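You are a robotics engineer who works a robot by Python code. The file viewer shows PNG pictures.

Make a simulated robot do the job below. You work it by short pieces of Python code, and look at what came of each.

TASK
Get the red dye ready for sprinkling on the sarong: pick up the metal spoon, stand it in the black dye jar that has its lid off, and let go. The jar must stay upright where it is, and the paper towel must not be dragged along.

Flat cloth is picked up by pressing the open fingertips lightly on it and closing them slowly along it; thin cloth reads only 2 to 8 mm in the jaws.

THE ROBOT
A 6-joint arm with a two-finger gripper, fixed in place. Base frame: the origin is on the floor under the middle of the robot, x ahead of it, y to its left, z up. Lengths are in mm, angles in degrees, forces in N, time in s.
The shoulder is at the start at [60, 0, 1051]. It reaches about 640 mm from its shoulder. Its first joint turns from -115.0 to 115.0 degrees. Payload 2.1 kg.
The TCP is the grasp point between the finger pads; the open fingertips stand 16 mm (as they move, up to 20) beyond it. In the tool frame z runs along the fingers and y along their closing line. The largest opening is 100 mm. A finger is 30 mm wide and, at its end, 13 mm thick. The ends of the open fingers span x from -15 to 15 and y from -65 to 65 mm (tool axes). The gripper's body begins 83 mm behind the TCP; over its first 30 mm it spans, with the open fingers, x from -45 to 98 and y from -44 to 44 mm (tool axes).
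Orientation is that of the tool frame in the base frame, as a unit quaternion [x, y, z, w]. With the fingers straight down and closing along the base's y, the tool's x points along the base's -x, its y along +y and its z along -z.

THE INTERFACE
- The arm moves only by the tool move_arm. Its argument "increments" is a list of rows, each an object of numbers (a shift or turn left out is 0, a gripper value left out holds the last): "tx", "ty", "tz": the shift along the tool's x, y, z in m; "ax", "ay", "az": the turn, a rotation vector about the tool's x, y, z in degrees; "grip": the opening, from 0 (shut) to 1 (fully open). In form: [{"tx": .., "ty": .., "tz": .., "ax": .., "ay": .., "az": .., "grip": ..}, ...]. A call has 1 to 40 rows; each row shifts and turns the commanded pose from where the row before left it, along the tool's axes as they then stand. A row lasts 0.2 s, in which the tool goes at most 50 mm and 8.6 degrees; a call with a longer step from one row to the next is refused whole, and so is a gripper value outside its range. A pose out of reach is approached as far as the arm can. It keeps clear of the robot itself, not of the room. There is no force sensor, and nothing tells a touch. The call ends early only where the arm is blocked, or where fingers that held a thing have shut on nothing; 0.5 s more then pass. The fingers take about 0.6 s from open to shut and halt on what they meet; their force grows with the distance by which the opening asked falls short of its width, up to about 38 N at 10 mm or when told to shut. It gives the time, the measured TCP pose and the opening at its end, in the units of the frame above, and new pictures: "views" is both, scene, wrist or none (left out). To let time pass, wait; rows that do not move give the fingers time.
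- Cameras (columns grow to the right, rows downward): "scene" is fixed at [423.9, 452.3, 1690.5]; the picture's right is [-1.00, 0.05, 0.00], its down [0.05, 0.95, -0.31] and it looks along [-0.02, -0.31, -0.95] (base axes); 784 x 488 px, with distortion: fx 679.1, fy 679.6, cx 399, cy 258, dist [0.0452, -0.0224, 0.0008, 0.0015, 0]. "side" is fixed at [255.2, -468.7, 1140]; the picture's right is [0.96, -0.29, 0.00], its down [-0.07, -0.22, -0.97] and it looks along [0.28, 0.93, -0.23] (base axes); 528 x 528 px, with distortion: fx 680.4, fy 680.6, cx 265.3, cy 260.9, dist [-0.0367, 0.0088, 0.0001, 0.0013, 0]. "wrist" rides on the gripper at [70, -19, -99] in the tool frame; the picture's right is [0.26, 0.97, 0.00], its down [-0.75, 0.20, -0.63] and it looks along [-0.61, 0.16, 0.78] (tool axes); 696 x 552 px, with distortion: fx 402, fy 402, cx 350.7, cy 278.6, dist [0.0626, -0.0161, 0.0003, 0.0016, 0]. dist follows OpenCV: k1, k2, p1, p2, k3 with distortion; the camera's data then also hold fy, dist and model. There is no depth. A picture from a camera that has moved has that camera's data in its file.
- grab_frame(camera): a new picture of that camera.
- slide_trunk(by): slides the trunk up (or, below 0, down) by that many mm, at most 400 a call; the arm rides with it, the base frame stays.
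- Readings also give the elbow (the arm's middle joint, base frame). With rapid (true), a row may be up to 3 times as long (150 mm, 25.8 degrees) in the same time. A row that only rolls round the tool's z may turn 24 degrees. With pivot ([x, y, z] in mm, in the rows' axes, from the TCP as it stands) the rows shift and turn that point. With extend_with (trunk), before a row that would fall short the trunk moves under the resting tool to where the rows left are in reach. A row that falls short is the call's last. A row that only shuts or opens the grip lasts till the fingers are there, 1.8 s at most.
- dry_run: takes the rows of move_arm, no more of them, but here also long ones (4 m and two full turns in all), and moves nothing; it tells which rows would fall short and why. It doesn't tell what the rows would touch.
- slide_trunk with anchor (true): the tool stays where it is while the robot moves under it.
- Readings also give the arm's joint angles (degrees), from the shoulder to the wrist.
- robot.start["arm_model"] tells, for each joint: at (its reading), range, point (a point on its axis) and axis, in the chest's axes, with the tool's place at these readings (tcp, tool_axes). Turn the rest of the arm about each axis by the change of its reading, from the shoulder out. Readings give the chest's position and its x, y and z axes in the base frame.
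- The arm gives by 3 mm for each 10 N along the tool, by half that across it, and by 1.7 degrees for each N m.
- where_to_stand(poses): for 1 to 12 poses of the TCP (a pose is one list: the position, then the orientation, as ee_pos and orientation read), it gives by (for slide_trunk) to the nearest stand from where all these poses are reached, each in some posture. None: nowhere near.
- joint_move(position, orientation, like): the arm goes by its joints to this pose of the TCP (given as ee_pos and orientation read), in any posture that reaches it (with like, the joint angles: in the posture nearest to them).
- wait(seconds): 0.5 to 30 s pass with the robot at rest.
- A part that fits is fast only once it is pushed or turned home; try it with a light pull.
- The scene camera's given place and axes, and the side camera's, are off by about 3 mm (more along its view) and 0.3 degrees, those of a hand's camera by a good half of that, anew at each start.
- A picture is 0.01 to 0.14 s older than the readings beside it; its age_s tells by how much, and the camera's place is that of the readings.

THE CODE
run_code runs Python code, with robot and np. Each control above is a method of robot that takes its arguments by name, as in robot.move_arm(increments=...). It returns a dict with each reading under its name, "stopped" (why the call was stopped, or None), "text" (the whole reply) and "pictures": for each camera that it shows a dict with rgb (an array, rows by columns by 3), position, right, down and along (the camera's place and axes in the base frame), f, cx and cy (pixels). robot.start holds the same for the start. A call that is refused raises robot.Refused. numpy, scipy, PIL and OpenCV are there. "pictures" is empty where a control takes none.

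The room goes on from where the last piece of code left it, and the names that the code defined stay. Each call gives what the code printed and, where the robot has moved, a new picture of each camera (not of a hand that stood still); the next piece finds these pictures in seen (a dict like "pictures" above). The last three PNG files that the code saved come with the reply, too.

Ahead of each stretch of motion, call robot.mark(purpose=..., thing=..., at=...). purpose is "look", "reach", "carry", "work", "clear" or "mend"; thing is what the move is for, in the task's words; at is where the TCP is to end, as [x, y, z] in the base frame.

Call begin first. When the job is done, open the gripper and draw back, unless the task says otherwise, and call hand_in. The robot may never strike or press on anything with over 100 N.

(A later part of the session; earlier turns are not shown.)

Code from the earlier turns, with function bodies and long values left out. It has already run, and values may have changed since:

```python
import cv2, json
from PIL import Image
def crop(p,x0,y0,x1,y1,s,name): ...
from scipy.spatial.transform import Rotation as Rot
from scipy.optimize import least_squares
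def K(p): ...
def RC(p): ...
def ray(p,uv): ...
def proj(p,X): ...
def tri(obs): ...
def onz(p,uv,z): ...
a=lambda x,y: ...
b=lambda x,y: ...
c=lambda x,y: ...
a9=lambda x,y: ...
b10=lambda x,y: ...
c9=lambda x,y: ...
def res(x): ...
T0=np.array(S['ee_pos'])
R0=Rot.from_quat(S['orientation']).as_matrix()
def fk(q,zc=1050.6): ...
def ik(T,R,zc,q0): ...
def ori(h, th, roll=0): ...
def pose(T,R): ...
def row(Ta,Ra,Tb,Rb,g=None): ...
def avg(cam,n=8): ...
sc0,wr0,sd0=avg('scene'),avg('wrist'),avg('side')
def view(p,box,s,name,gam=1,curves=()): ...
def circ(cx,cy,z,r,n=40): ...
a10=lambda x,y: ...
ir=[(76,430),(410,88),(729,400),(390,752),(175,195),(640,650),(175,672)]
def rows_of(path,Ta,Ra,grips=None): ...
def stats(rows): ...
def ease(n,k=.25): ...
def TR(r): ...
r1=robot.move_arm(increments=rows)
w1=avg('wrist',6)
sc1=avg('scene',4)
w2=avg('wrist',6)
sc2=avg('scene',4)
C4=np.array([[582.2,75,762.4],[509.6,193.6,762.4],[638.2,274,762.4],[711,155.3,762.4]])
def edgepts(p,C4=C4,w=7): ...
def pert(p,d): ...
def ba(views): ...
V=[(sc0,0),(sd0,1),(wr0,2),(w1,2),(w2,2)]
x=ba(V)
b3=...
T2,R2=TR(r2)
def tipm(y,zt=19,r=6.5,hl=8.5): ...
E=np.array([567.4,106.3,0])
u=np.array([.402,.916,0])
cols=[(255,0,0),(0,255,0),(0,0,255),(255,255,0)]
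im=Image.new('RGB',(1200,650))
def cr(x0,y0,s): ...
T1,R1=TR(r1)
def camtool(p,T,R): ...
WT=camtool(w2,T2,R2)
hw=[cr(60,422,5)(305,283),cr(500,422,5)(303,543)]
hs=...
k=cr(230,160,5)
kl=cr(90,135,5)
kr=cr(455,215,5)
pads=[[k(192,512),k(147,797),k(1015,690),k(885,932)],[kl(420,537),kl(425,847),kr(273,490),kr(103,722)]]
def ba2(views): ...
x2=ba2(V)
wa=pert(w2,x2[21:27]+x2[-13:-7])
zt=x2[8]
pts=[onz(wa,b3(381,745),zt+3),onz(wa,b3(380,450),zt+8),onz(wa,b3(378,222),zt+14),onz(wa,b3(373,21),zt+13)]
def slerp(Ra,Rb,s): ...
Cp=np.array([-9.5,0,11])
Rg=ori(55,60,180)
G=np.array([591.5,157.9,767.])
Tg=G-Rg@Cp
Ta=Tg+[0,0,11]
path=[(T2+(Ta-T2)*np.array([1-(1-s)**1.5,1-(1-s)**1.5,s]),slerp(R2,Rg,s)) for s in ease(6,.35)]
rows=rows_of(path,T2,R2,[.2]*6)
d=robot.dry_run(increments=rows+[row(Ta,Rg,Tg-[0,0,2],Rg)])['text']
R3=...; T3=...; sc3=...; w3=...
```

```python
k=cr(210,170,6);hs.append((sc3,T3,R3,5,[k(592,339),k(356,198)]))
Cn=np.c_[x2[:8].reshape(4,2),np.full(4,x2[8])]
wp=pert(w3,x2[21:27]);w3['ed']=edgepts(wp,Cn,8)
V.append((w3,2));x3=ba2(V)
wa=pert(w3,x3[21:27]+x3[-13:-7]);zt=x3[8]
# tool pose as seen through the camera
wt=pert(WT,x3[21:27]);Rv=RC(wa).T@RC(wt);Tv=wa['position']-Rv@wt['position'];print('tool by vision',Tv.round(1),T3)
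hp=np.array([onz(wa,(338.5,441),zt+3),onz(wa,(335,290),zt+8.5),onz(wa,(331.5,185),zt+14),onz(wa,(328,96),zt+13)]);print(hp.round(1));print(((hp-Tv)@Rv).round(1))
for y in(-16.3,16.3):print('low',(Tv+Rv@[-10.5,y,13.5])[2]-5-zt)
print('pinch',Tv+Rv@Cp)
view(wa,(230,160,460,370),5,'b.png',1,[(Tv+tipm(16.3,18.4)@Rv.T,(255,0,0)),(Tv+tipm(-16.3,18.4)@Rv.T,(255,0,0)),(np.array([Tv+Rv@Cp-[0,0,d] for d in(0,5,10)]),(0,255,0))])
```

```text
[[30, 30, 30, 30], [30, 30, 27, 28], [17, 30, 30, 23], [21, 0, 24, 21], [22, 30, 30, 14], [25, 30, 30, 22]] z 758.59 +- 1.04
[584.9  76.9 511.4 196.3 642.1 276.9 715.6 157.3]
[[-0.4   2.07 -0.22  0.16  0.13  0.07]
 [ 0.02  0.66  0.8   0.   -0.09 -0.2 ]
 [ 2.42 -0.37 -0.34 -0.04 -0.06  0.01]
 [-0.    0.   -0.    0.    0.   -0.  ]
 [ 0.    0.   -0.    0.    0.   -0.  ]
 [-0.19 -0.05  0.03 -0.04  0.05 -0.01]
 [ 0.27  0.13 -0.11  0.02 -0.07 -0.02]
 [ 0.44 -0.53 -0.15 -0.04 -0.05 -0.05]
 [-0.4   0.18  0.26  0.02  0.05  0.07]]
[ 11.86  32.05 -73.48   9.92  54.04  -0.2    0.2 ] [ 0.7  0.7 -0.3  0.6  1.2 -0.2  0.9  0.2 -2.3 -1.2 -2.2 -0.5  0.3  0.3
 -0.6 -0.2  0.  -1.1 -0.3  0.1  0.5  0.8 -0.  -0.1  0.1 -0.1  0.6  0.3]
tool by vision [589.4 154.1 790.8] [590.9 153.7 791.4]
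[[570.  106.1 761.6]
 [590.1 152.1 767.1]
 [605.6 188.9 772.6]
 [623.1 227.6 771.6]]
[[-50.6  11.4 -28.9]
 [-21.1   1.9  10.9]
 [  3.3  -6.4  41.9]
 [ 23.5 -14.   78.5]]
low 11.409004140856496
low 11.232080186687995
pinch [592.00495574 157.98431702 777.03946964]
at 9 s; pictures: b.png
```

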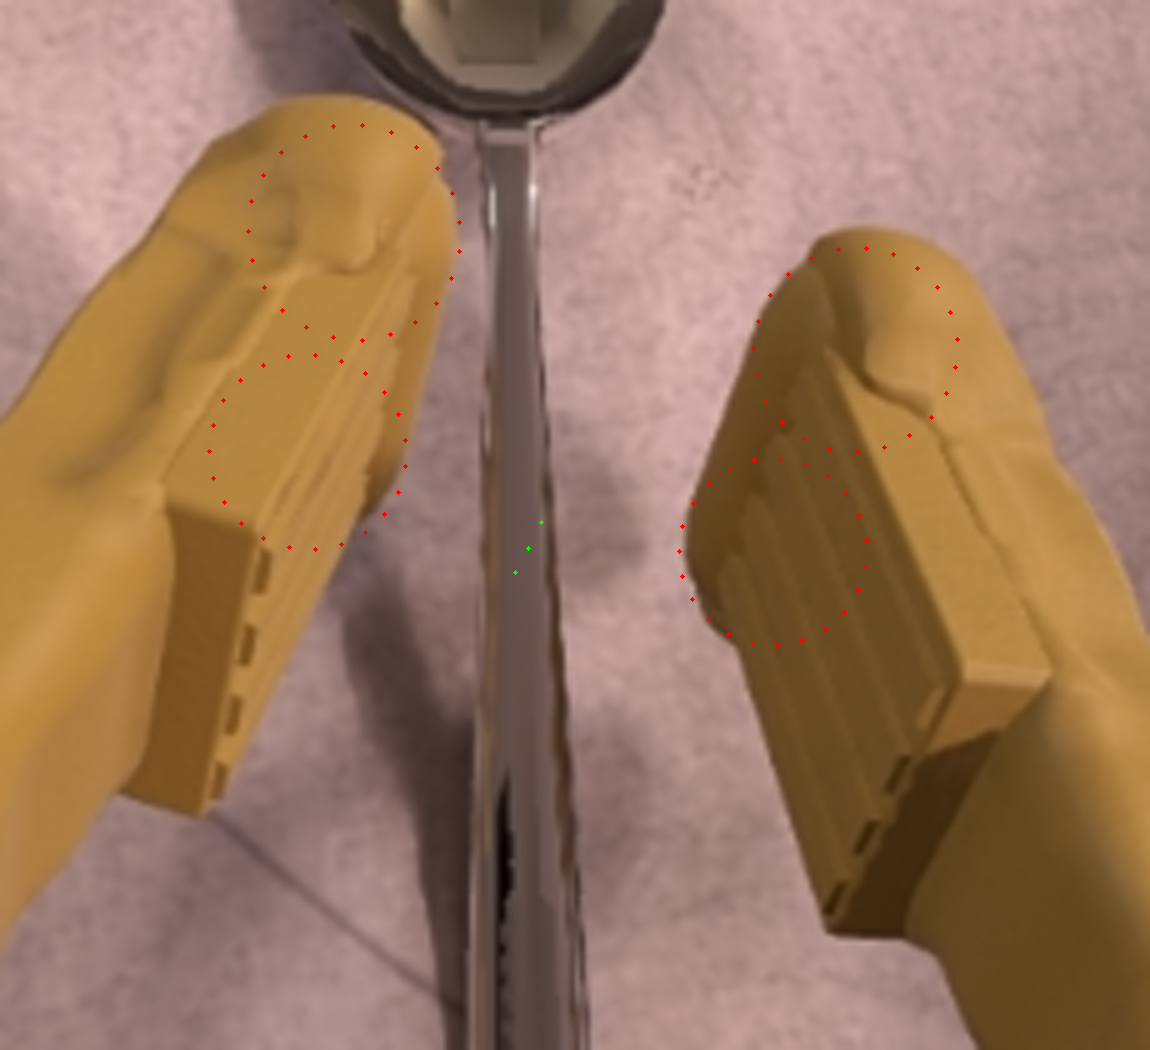

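```python
Tb=Ta+[0.2,-0.1,-9.7]
path=[(Ta+(Tb-Ta)*s,Rg) for s in(.45,.85,1)]
robot.mark(purpose='reach',thing='metal spoon',at=[float(v) for v in Tb])
r4=robot.move_arm(increments=rows_of(path,Ta,Rg));print(r4['text'])
Cn=np.c_[x3[:8].reshape(4,2),np.full(4,x3[8])];cw=x3[21:27]
def loc(w):
    p=pert(w,cw);e=edgepts(p,Cn,8);n=cv2.undistortPoints(np.array([[q for _,q in e]]),K(p),np.array(p['dist'])).reshape(-1,2);n=np.c_[n,np.ones(len(n))];ii=np.array([i for i,_ in e])
    def f(d):
        q=pert(p,d);c=(Cn-q['position'])@RC(q).T;l=np.cross(c,np.roll(c,-1,0));l/=np.linalg.norm(l[:,:2],axis=1)[:,None]
        return np.r_[(l[ii]*n).sum(1)*402/.5,d/[1,1,1,.2,.2,.2]]
    r=least_squares(f,np.zeros(6));q=pert(p,r.x);Rv=RC(q).T@RC(wt);print('loc',len(e),r.x.round(2),r.fun.std().round(2));return q,q['position']-Rv@wt['position'],Rv
w4=avg('wrist',4);wa,Tv,Rv=loc(w4);print(Tv)
for y in(-16.3,16.3):print('low',(Tv+Rv@[-10.5,y,13.5])[2]-5-zt)
print('pinch',Tv+Rv@Cp);print(((hp-Tv)@Rv).round(1))
view(wa,(230,160,460,370),5,'b.png',1,[(np.array([Tv+Rv@Cp]),(0,255,0))])
```

```text
t: 10.0
ee_pos: [589.1, 155.8, 782.1]
orientation: [0.768, 0.403, 0.439, -0.233]
opening: 19.6
joint angles: [0.3, 77.0, 0.0, 29.5, 64.2, 52.4, 92.2]
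elbow: [282.1, -1.1, 923.9]
joints allow a turn about the tool's z of: [80.0, -260.0]
trunk travel left (down, up): [-536.0, 454.0]
chest position: [-0.7, 0.7, 901.7]
chest axes: [[1.0, 0.0, -0.0001], [0.0, 1.0, -0.0002], [0.0001, 0.0002, 1.0]]
loc 106 [ 0.35 -0.65  0.3  -0.06 -0.02  0.01] 0.16
[589.56388224 153.97446586 782.00891054]
low 2.612287412860269
low 2.4884698262876555
pinch [592.21770065 157.89231849 768.26636061]
[[-43.   11.2 -33.4]
 [-13.5   1.6   6.4]
 [ 10.9  -6.7  37.4]
 [ 31.  -14.3  74.1]]
at 10 s; pictures: scene, wrist, side, b.png
```

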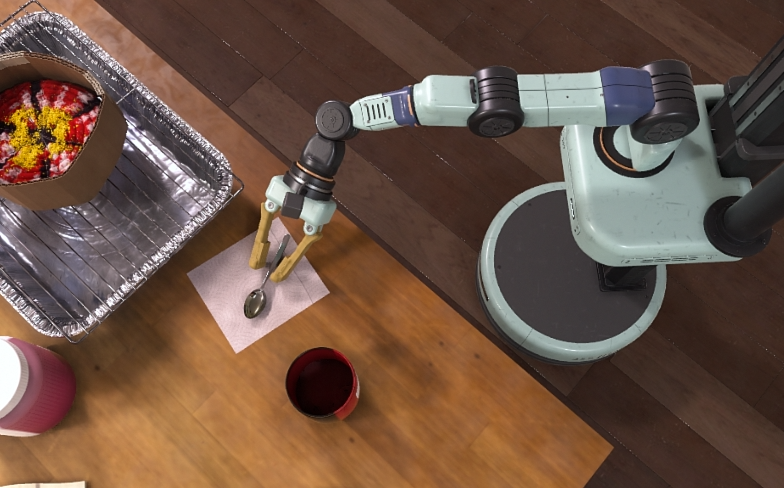

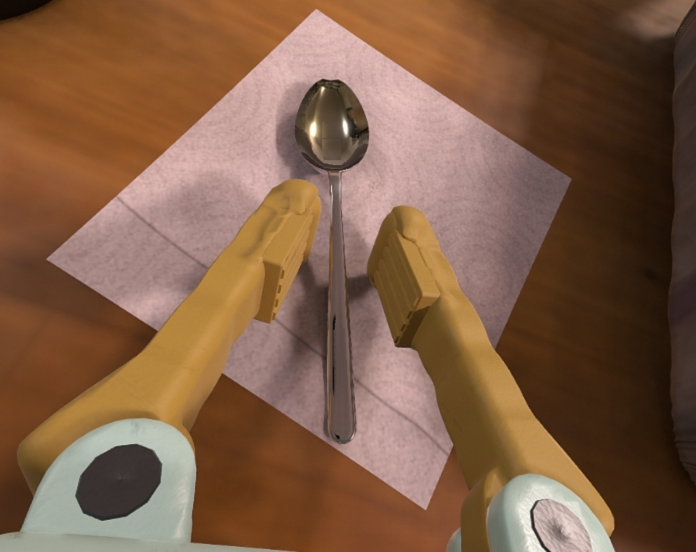

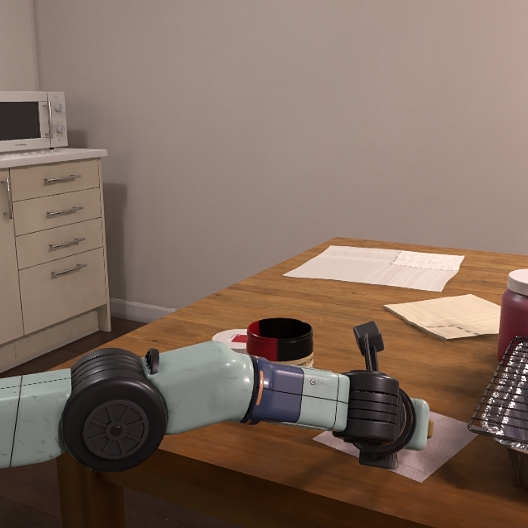

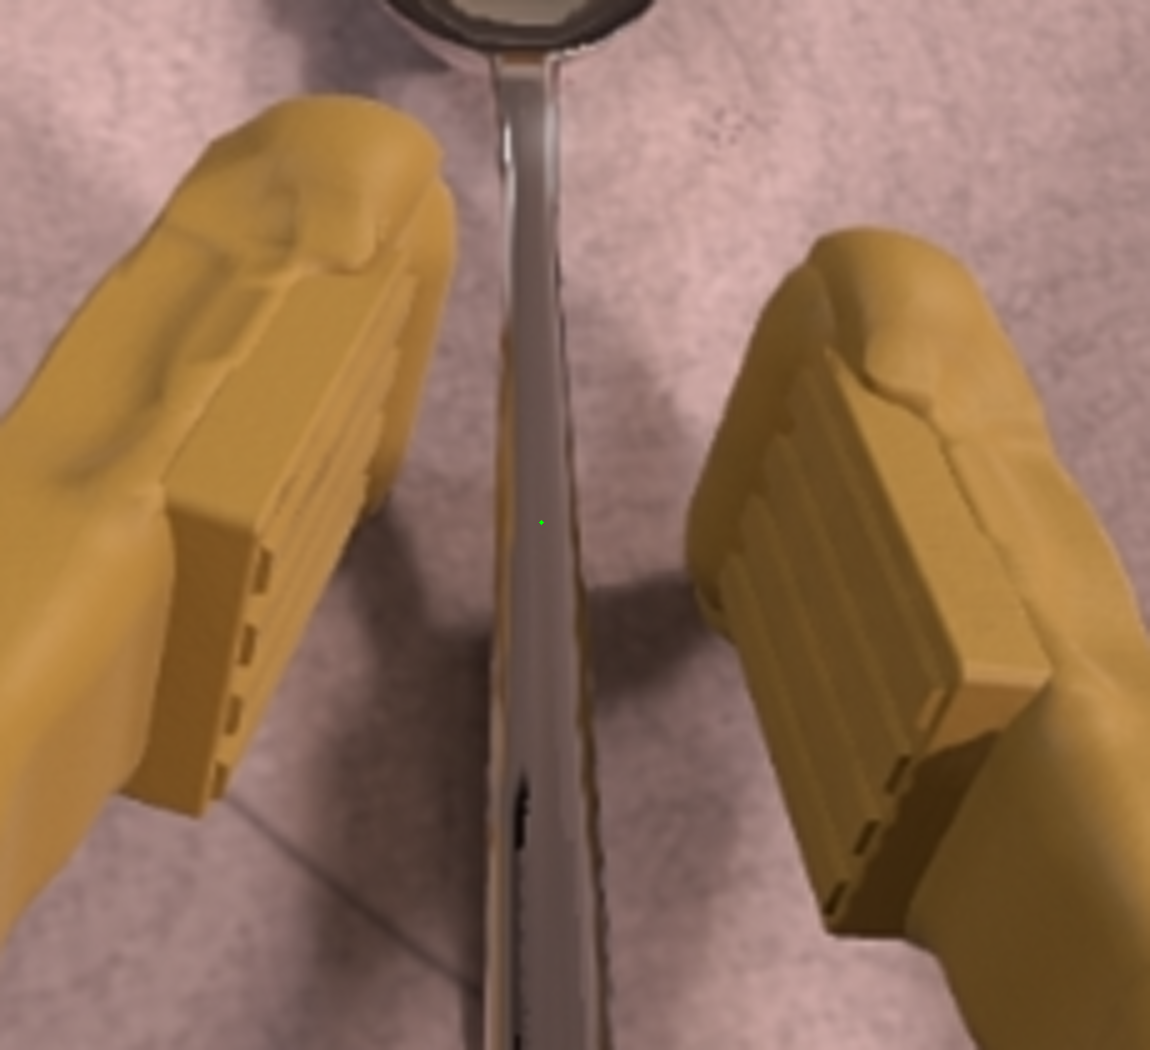

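```python
Tc=Tb+[0,0,-.5]
robot.mark(purpose='reach',thing='metal spoon',at=[float(v) for v in Tc])
r5=robot.move_arm(increments=[row(Tb,Rg,Tc,Rg,.13),dict(grip=0.)]);print(r5['text'])
w5=avg('wrist',4);sc5=avg('scene',4);wa,Tv,Rv=loc(w5);print(Tv)
view(wa,(230,60,460,460),3,'b.png',1,[(np.array([Tv+Rv@Cp]),(0,255,0))])
view(sc5,(180,170,340,360),5,'c.png',1)
```

```text
t: 11.2
ee_pos: [588.3, 154.3, 781.4]
orientation: [0.77, 0.401, 0.441, -0.23]
opening: 5.7
joint angles: [0.2, 76.5, 0.0, 30.9, 64.7, 51.6, 91.3]
elbow: [278.3, -2.8, 923.7]
joints allow a turn about the tool's z of: [80.0, -260.0]
trunk travel left (down, up): [-536.0, 454.0]
chest position: [-0.8, 0.6, 901.7]
chest axes: [[1.0, 0.0, 0.0], [0.0, 1.0, -0.0001], [0.0, 0.0001, 1.0]]
loc 105 [-0.88  0.31  0.78 -0.11  0.07 -0.04] 0.19
[589.96401313 153.76586285 780.47232582]
at 11 s; pictures: scene, wrist, side, b.png, c.png
```

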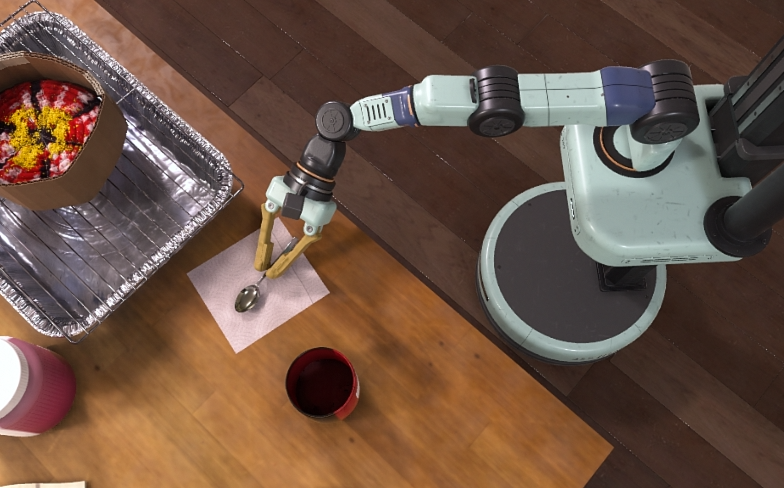

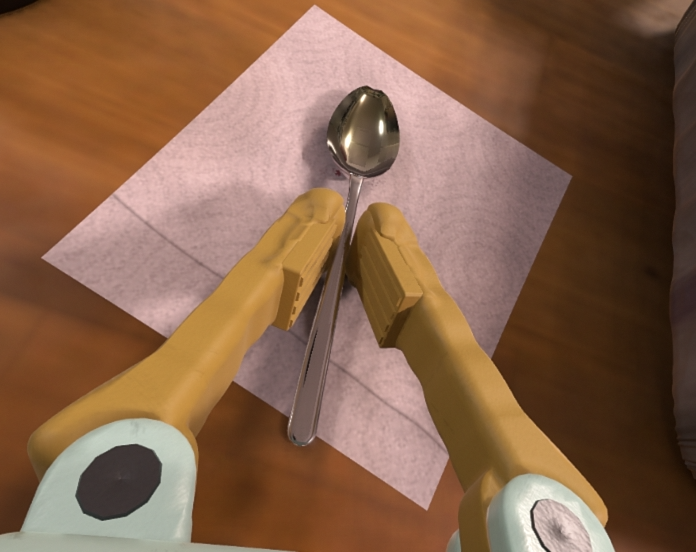

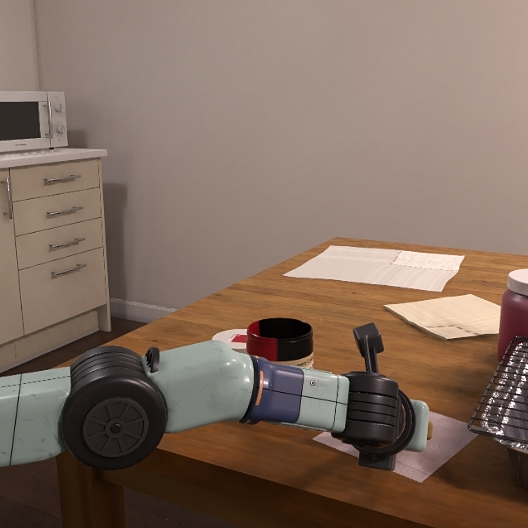

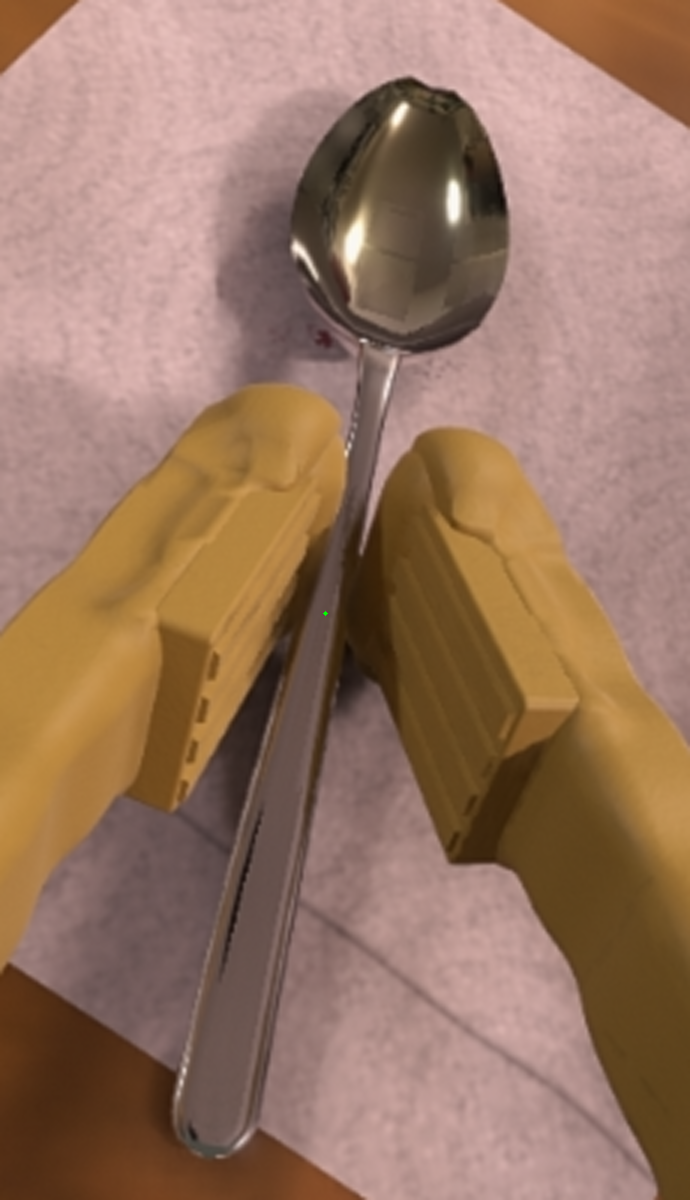

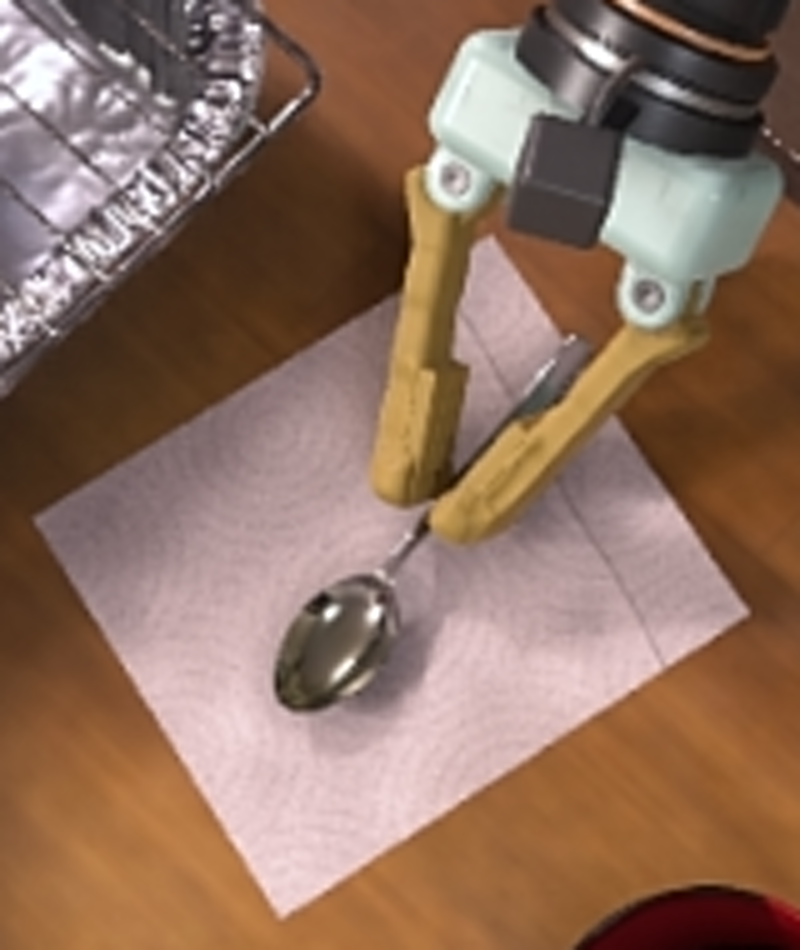

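```python
robot.mark(purpose='carry',thing='metal spoon',at=[float(v) for v in Tc+[0,0,163]])
r6=robot.slide_trunk(by=163);print(r6['text']);T6,R6=TR(r6)
w6=avg('wrist',4);sc6=avg('scene',4);sd6=avg('side',4)
view(w6,(230,60,460,460),3,'b.png',1)
view(sc6,(170,110,340,360),4,'c.png',1)
```

```text
t: 13.5
ee_pos: [589.5, 155.0, 943.3]
orientation: [0.77, 0.401, 0.441, -0.23]
opening: 5.7
joint angles: [0.1, 75.7, 0.0, 32.3, 65.1, 51.3, 90.8]
elbow: [281.5, 1.7, 1086.5]
trunk travel left (down, up): [-699.0, 291.0]
chest position: [0.1, -0.9, 1062.6]
chest axes: [[1.0, 0.0, -0.0002], [0.0, 1.0, -0.0003], [0.0002, 0.0003, 1.0]]
at 14 s; pictures: scene, wrist, side, b.png, c.png
```

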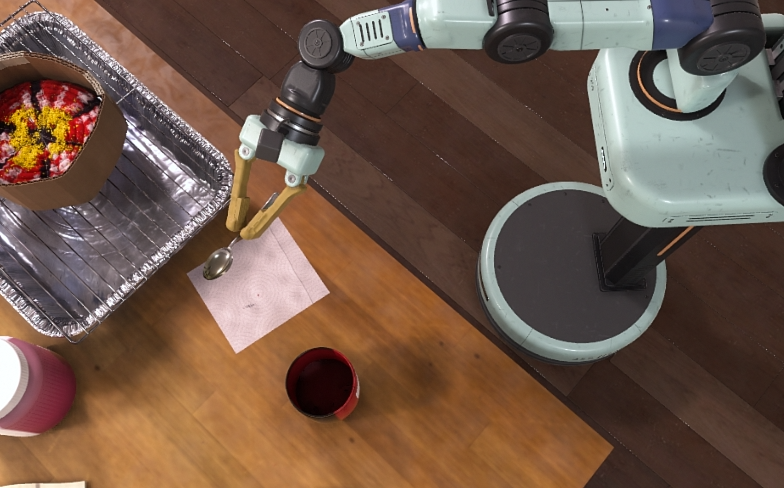

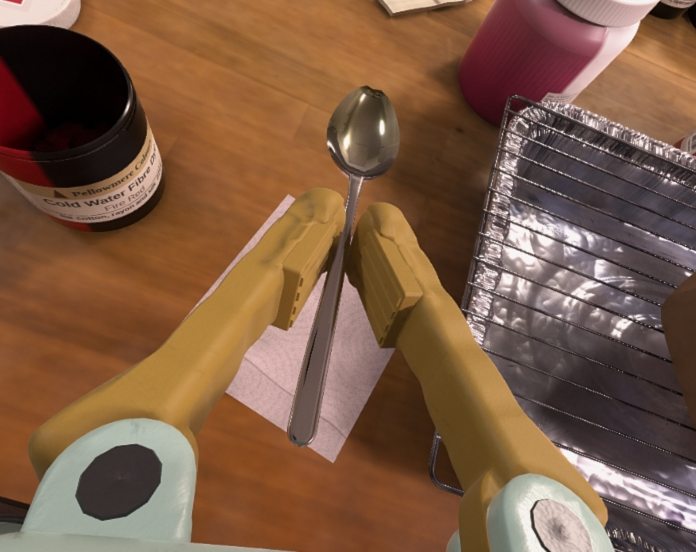

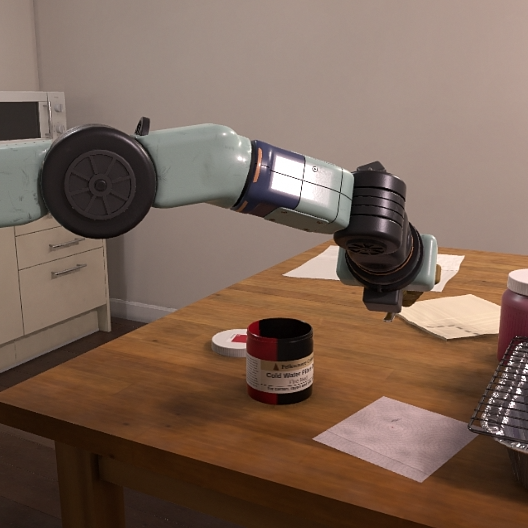

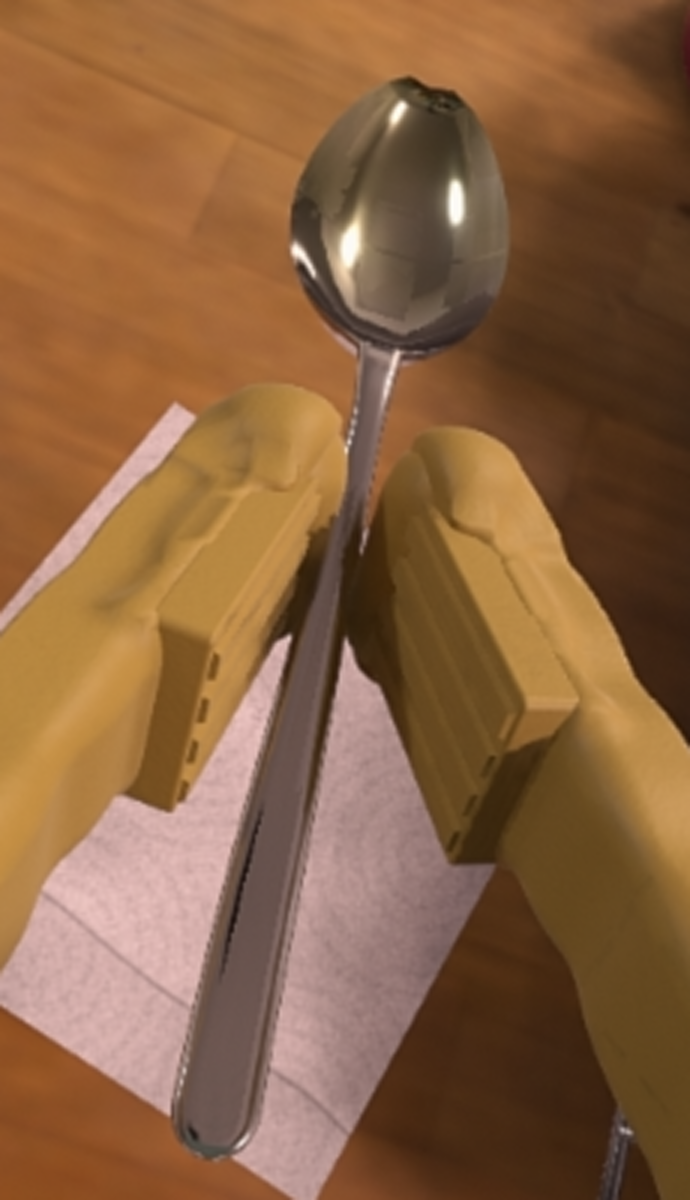

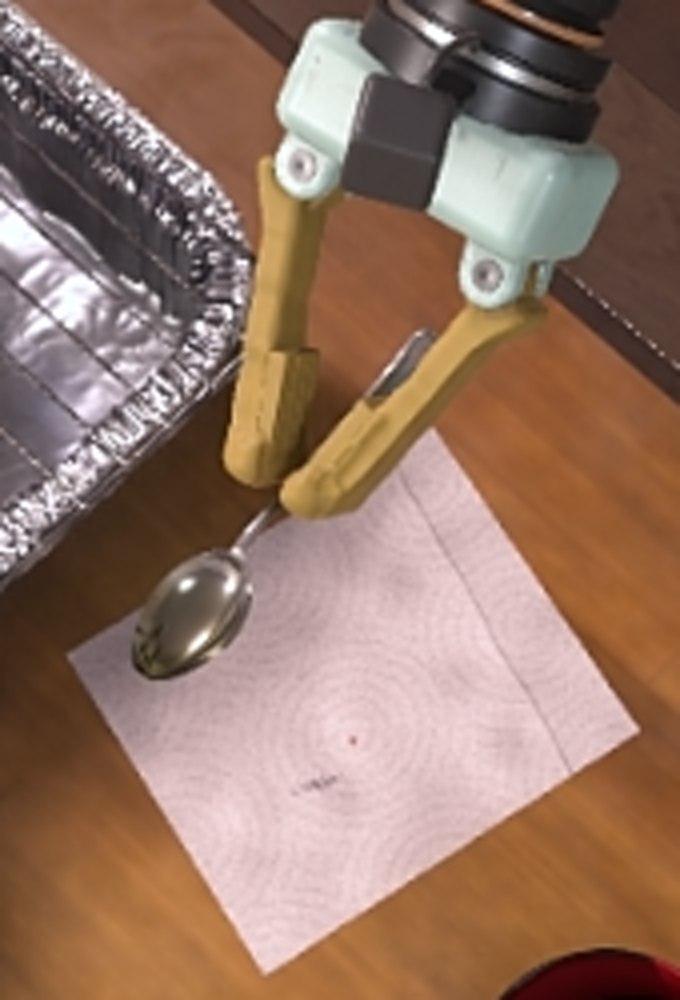

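```python
cs,cd=x3[9:15],x3[15:21]
wa6=pert(w6,cw);sa6=pert(sc6,cs);da6=pert(sd6,cd);wa1=pert(w1,cw)
Rv=RC(wa6).T@RC(wt);Tv=wa6['position']-Rv@wt['position']
k3=cr(230,60,3);k4=cr(170,110,4)
for nm,uw,us in(('tip',k3(433,84),k4(141,673)),('neck',k3(380,350),k4(236,550)),('end',k3(210,1158),k4(428,334))):
    X,e=tri([(wa6,uw),(sa6,us)]);print(nm,((X-Tv)@Rv).round(1),e)
X,e=tri([(wa6,k3(210,1158)),(da6,(388,320))]);print('end/side',((X-Tv)@Rv).round(1),e)
k5=cr(15,10,5)
rim=[(sa6,a10(*q)) for q in ir]+[(wa1,k5(*q)) for q in [(76,300),(130,175),(400,76),(650,150),(765,340),(680,505),(430,572),(220,515)]]+[(da6,c9(*q)) for q in[(125,220),(400,120),(686,215),(400,302)]]
r=least_squares(res,[515,330,846,40]);print(r.x,r.fun.round(1));J2=r.x
view(wa6,(0,15,180,240),5,'a.png',.45,[(circ(*J2),(0,255,0)),(circ(J2[0],J2[1],770,40.4),(0,255,255)),(circ(J2[0],J2[1],758,42),(255,255,0))])
view(sa6,(280,340,368,428),10,'b.png',.45,[(circ(*J2),(0,255,0)),(circ(J2[0],J2[1],770,40.4),(0,255,255))])
print('speck',tri([(sa6,a10(535,640)),(wa1,k5(503,535))]))
```

```text
tip [31.6  2.9 77.1] [0.3, 0.3]
neck [11.1  1.  37.4] [0.1, 0.1]
end [-48.3  -1.1 -33. ] [0.6, 0.6]
end/side [-44.5  -1.8 -35.5] [0.3, 0.3]
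[516.99423631 333.45309502 847.11794522  40.41060371] [ 0.1  0.2 -0.6 -0.2 -0.1  0.4  0.4  0.3  0.1 -0.3  0.1 -0.4 -0.2 -0.1
  0.4 -0.  -0.3  0.7 -0.3]
speck (array([509.4, 354.1, 780.6]), [1.7, 1.7])
at 14 s; pictures: a.png, b.png
```

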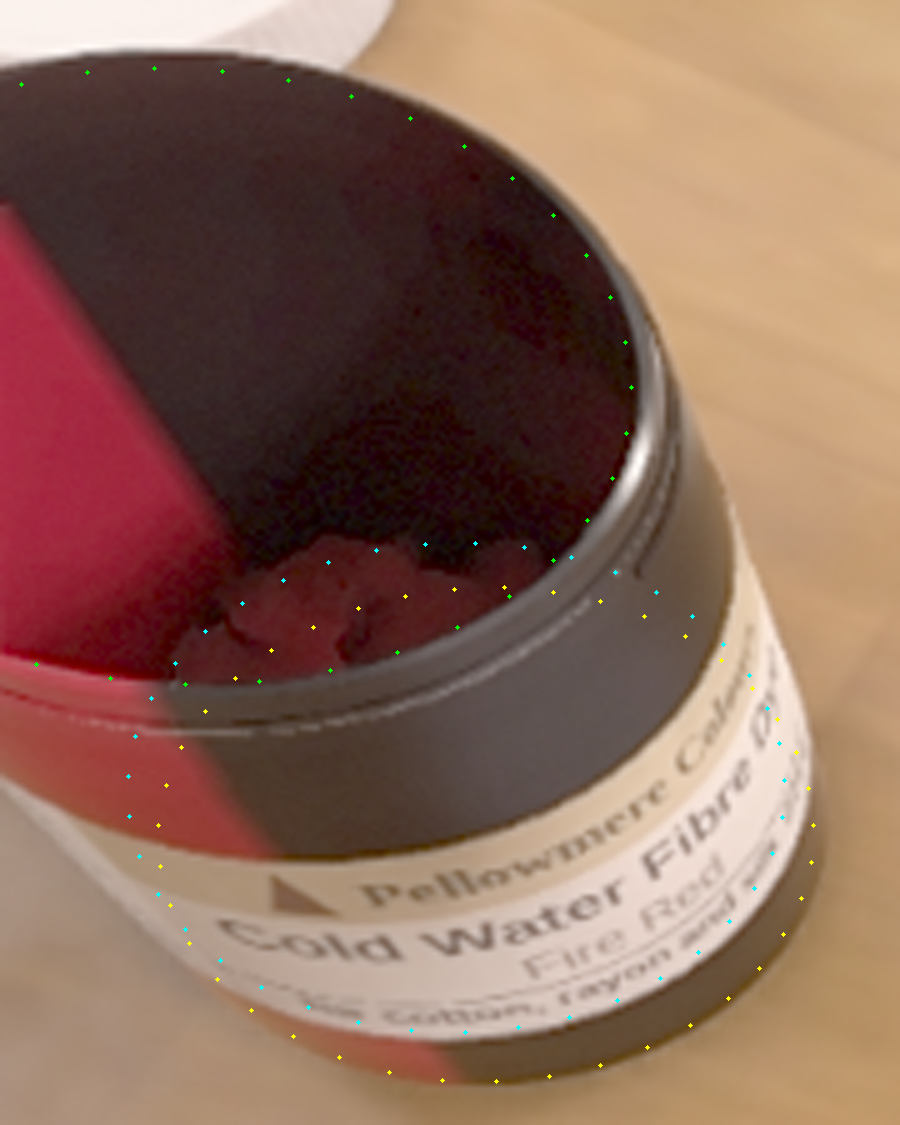

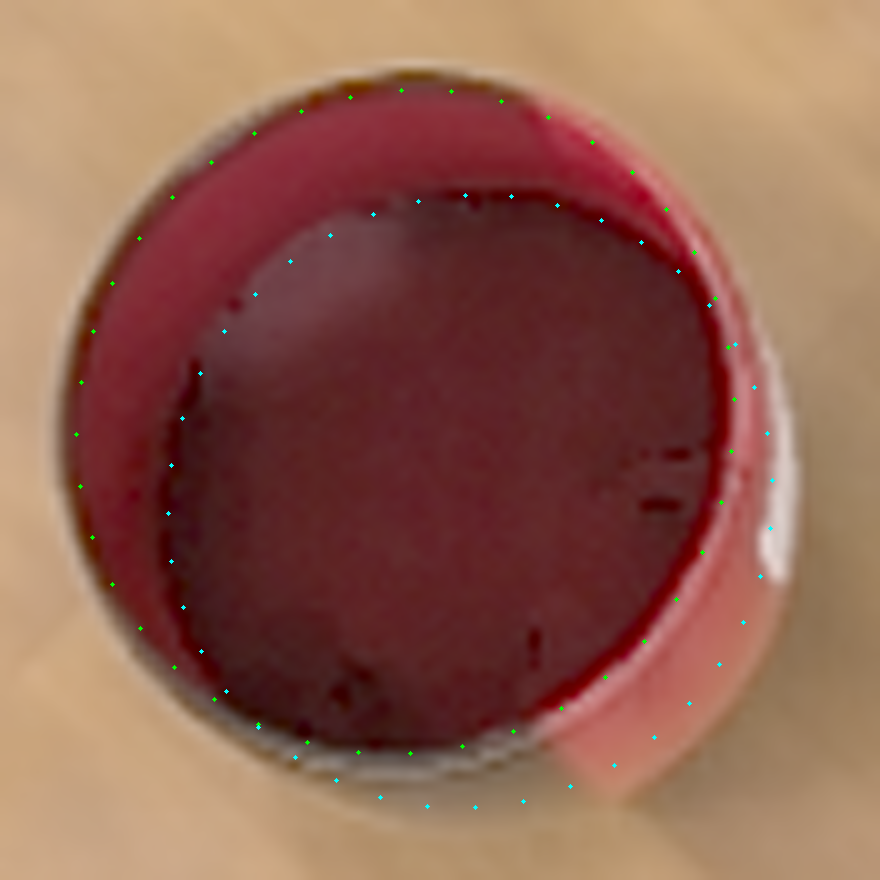

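```python
tipT=np.array([31.6,2.9,77.1])
Rp=ori(36.2,39,0);hj=np.array([np.cos(np.radians(36.2)),np.sin(np.radians(36.2)),0])
Tf=np.array([J2[0],J2[1],0])+3*hj-Rp@Cp;Tf[2]=772-(Rp@tipT)[2];Th=Tf+[0,0,92]
zc=1062.6
qa,e1=ik(T6,R6,zc,r6['joint angles']);qb,e2=ik(Th,Rp,zc,[-36,70,0,35,0,50,0]);print(qa,e1,qb,e2,Tf,Tf+Rp@tipT)
ss=ease(28,.2);path=[]
for s in ss:
    T,R,_=fk(qa+(qb-qa)*s+np.sin(np.pi*s)*np.array([0,-5,0,6,0,0,0]),zc);path.append((T,R))
path[-1]=(Th,Rp)
for T,R in path[::3]:
    t=T+R@tipT;print(T.round(),'tip',t.round(),np.hypot(*(t[:2]-J2[:2])).round(),'cam',(T+R@[98,-19,-90]).round())
rows=rows_of(path,T6,R6);print(stats(rows))
d=robot.dry_run(increments=rows+[row(Th,Rp,Tf-[0,0,6],Rp)])['text'];print(d)
ok=min((T+R@tipT)[2] for T,R in path)>860
if 'every row' in d and stats(rows)[1]<8.6 and ok:
    robot.mark(purpose='carry',thing='metal spoon',at=[float(v) for v in Tf])
    r7=robot.move_arm(increments=rows);print(r7['text'],Th);T7,R7=TR(r7)
    w7=avg('wrist',4);sc7=avg('scene',4);sd7=avg('side',4)
    view(sd7,(180,160,360,420),4,'b.png',.8);view(sc7,(260,270,420,430),6,'c.png',.6)
```

```text
[ 0.  76.9  0.  29.7 64.  51.9 92.4] 0.0 [-36.1  67.1   0.   32.8   0.1  41.1  -0.2] 0.0 [507.87121837 326.77605524 851.80447799] [525.49548224 343.2687996  772.        ]
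[589. 156. 942.] tip [638. 222. 930.] 164.0 cam [ 557.  145. 1072.]
[582. 169. 940.] tip [625. 238. 924.] 144.0 cam [ 540.  169. 1068.]
[567. 194. 936.] tip [599. 266. 910.] 106.0 cam [ 503.  209. 1053.]
[553. 217. 933.] tip [572. 288. 896.] 71.0 cam [ 463.  238. 1031.]
[540. 237. 932.] tip [549. 304. 882.] 44.0 cam [ 429.  251. 1007.]
[530. 258. 932.] tip [533. 314. 870.] 25.0 cam [405. 252. 983.]
[522. 278. 933.] tip [524. 322. 862.] 14.0 cam [395. 245. 963.]
[515. 301. 937.] tip [522. 330. 859.] 6.0 cam [398. 237. 952.]
[510. 320. 942.] tip [524. 340. 862.] 10.0 cam [408. 233. 951.]
[508. 327. 944.] tip [525. 343. 864.] 13.0 cam [412. 233. 952.]
(np.float64(10.138144438779282), np.float64(7.644077915377639))
every row is in reach
at 14 s; pictures: scene, wrist, side
```

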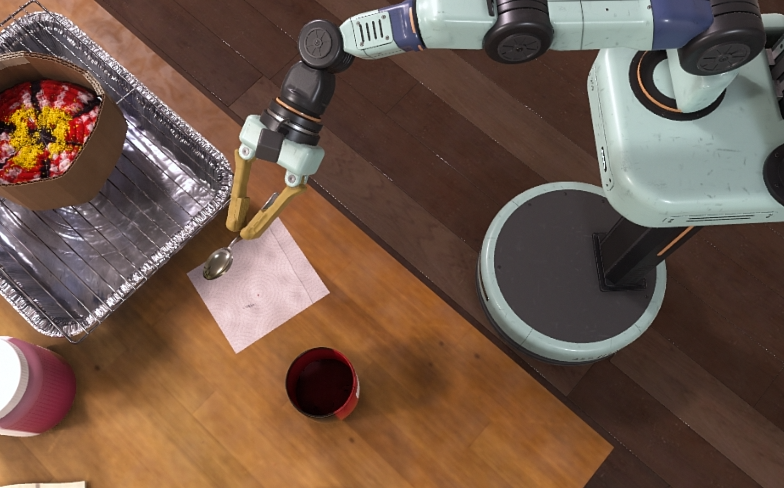

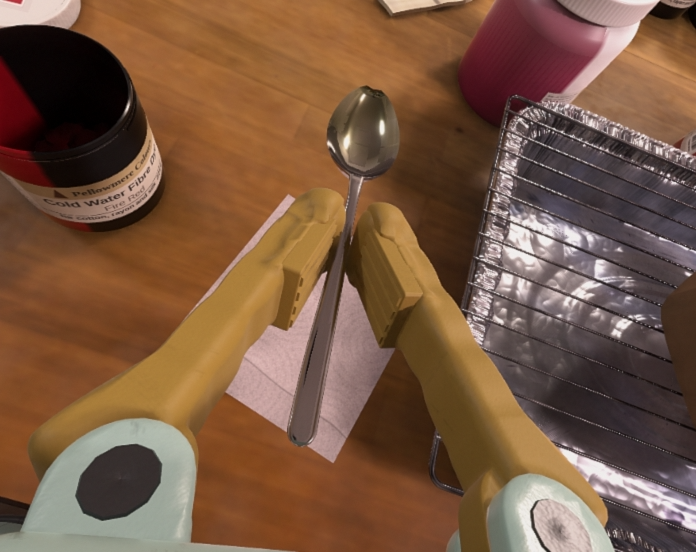

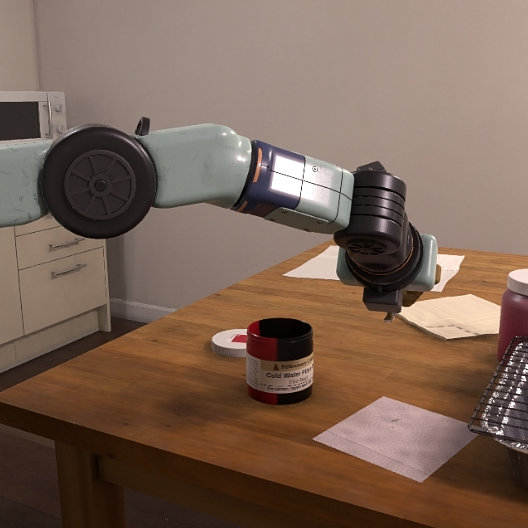

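```python
ss=ease(27,.2);path=[fk(qa+(qb-qa)*s+np.sin(np.pi*s)*np.array([0,-6.5,0,6,0,0,0]),zc)[:2] for s in ss];path[-1]=(Th,Rp)
rows=rows_of(path,T6,R6);print(stats(rows),min((T+R@tipT)[2] for T,R in path))
d=robot.dry_run(increments=rows+[row(Th,Rp,Tf-[0,0,6],Rp)])['text'];print(d)
if 'every row' in d:
    robot.mark(purpose='carry',thing='metal spoon',at=[float(v) for v in Tf])
    r7=robot.move_arm(increments=rows);print(r7['text'],Th);T7,R7=TR(r7)
    w7=avg('wrist',4);sc7=avg('scene',4);sd7=avg('side',4)
    view(sd7,(180,160,360,420),4,'b.png',.8);view(sc7,(260,270,420,430),6,'c.png',.6)
```

```text
(np.float64(10.374538919893352), np.float64(7.882556886443438)) 863.8519969679545
every row is in reach
t: 19.1
ee_pos: [506.7, 326.4, 945.7]
orientation: [-0.292, 0.896, 0.106, 0.318]
opening: 5.7
joint angles: [-35.9, 65.2, 0.0, 36.6, 0.6, 39.0, -0.5]
elbow: [231.8, 124.5, 1127.9]
joints allow a turn about the tool's z of: [170.0, -170.0]
trunk travel left (down, up): [-699.0, 291.0]
chest position: [0.0, -0.8, 1062.5]
chest axes: [[1.0, 0.0, -0.0001], [0.0, 1.0, -0.0004], [0.0001, 0.0004, 1.0]] [507.87121837 326.77605524 943.80447799]
at 19 s; pictures: scene, wrist, side, b.png, c.png
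```

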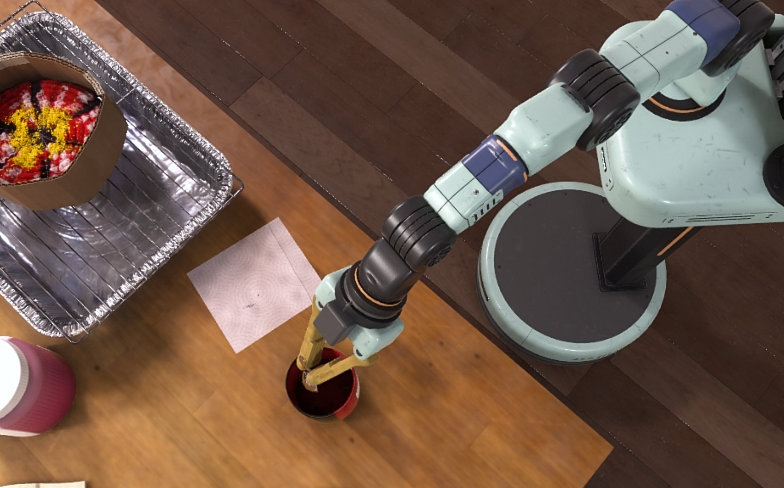

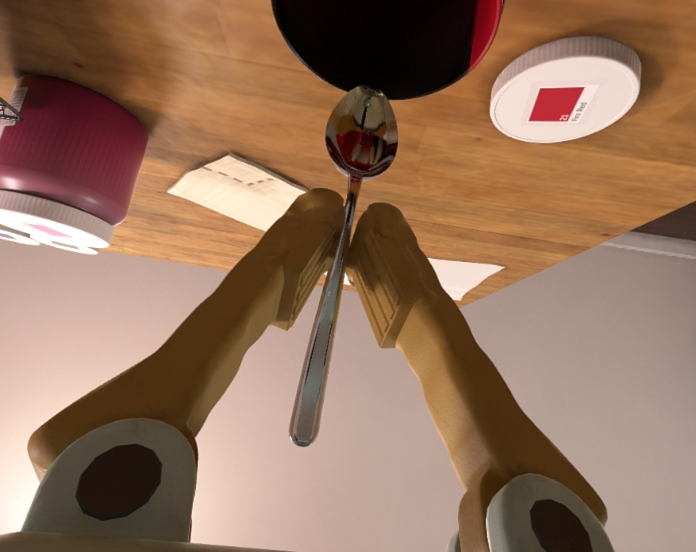

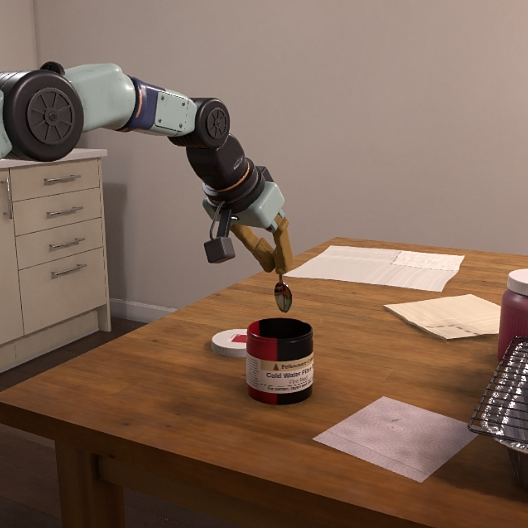

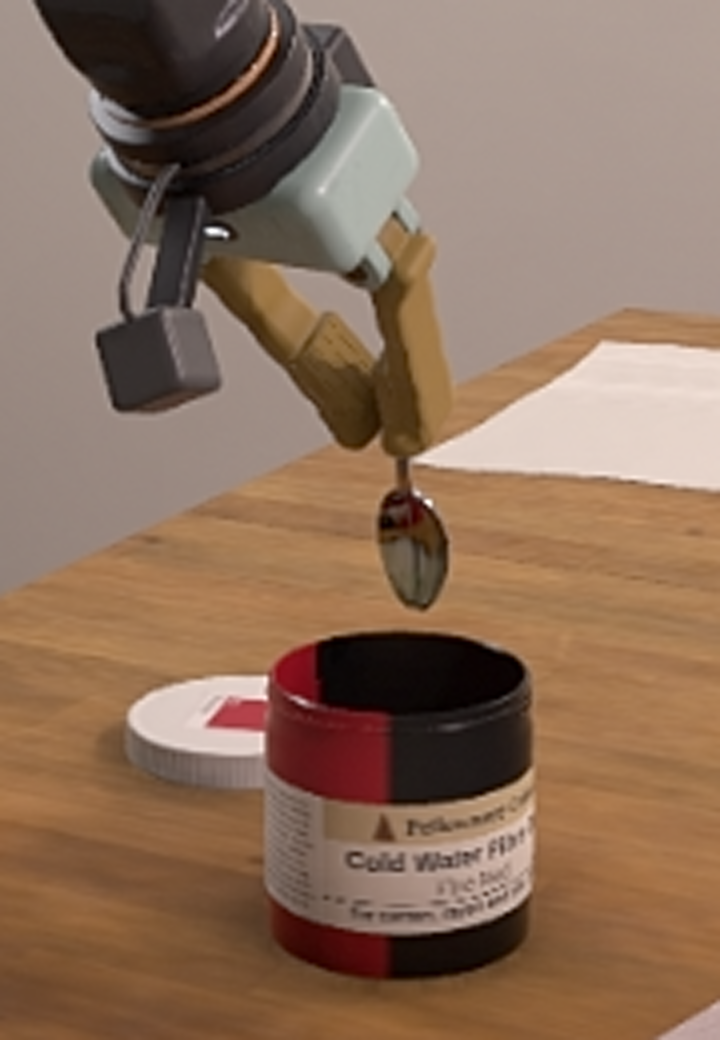

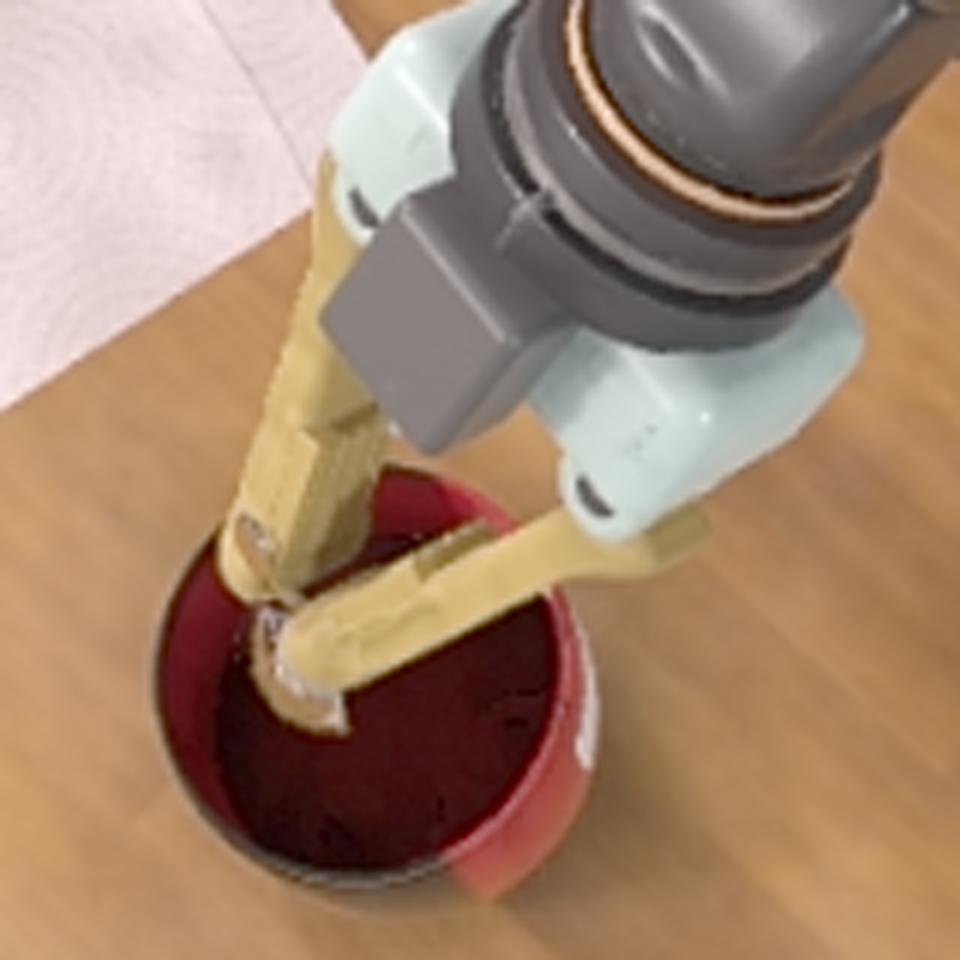

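```python
print('tip',tri([(pert(w7,cw),(372,87)),(pert(sd7,cd),cr(180,160,4)(419,609))]),T7+R7@tipT)
Td=Tf+[0,0,5]
path=[(Th+(Td-Th)*s,Rp) for s in(.06,.2,.38,.56,.71,.83,.91,.96,1)]
robot.mark(purpose='carry',thing='metal spoon',at=[float(v) for v in Td])
r8=robot.move_arm(increments=rows_of(path,Th,Rp));print(r8['text'],Td);T8,R8=TR(r8);print('tip',T8+R8@tipT)
w8=avg('wrist',4);sc8=avg('scene',6);sd8=avg('side',4)
view(sd8,(190,230,350,420),5,'b.png',.8);view(sc8,(270,310,390,430),8,'c.png',.5)
```

```text
tip (array([527.4, 345.8, 863.3]), [0.8, 0.8]) [524.30819719 343.29304066 865.97574667]
t: 21.3
ee_pos: [508.6, 327.3, 856.8]
orientation: [-0.291, 0.895, 0.105, 0.321]
opening: 5.7
joint angles: [-36.1, 76.3, 0.0, 39.0, 0.1, 25.2, 0.0]
elbow: [235.7, 128.0, 1086.2]
joints allow a turn about the tool's z of: [170.0, -170.0]
trunk travel left (down, up): [-699.0, 291.0]
chest position: [0.0, -0.8, 1062.5]
chest axes: [[1.0, 0.0, -0.0001], [0.0, 1.0, -0.0003], [0.0001, 0.0003, 1.0]] [507.87121837 326.77605524 856.80447799]
tip [526.75861336 344.21305338 777.20355921]
at 21 s; pictures: scene, wrist, side, b.png, c.png
```

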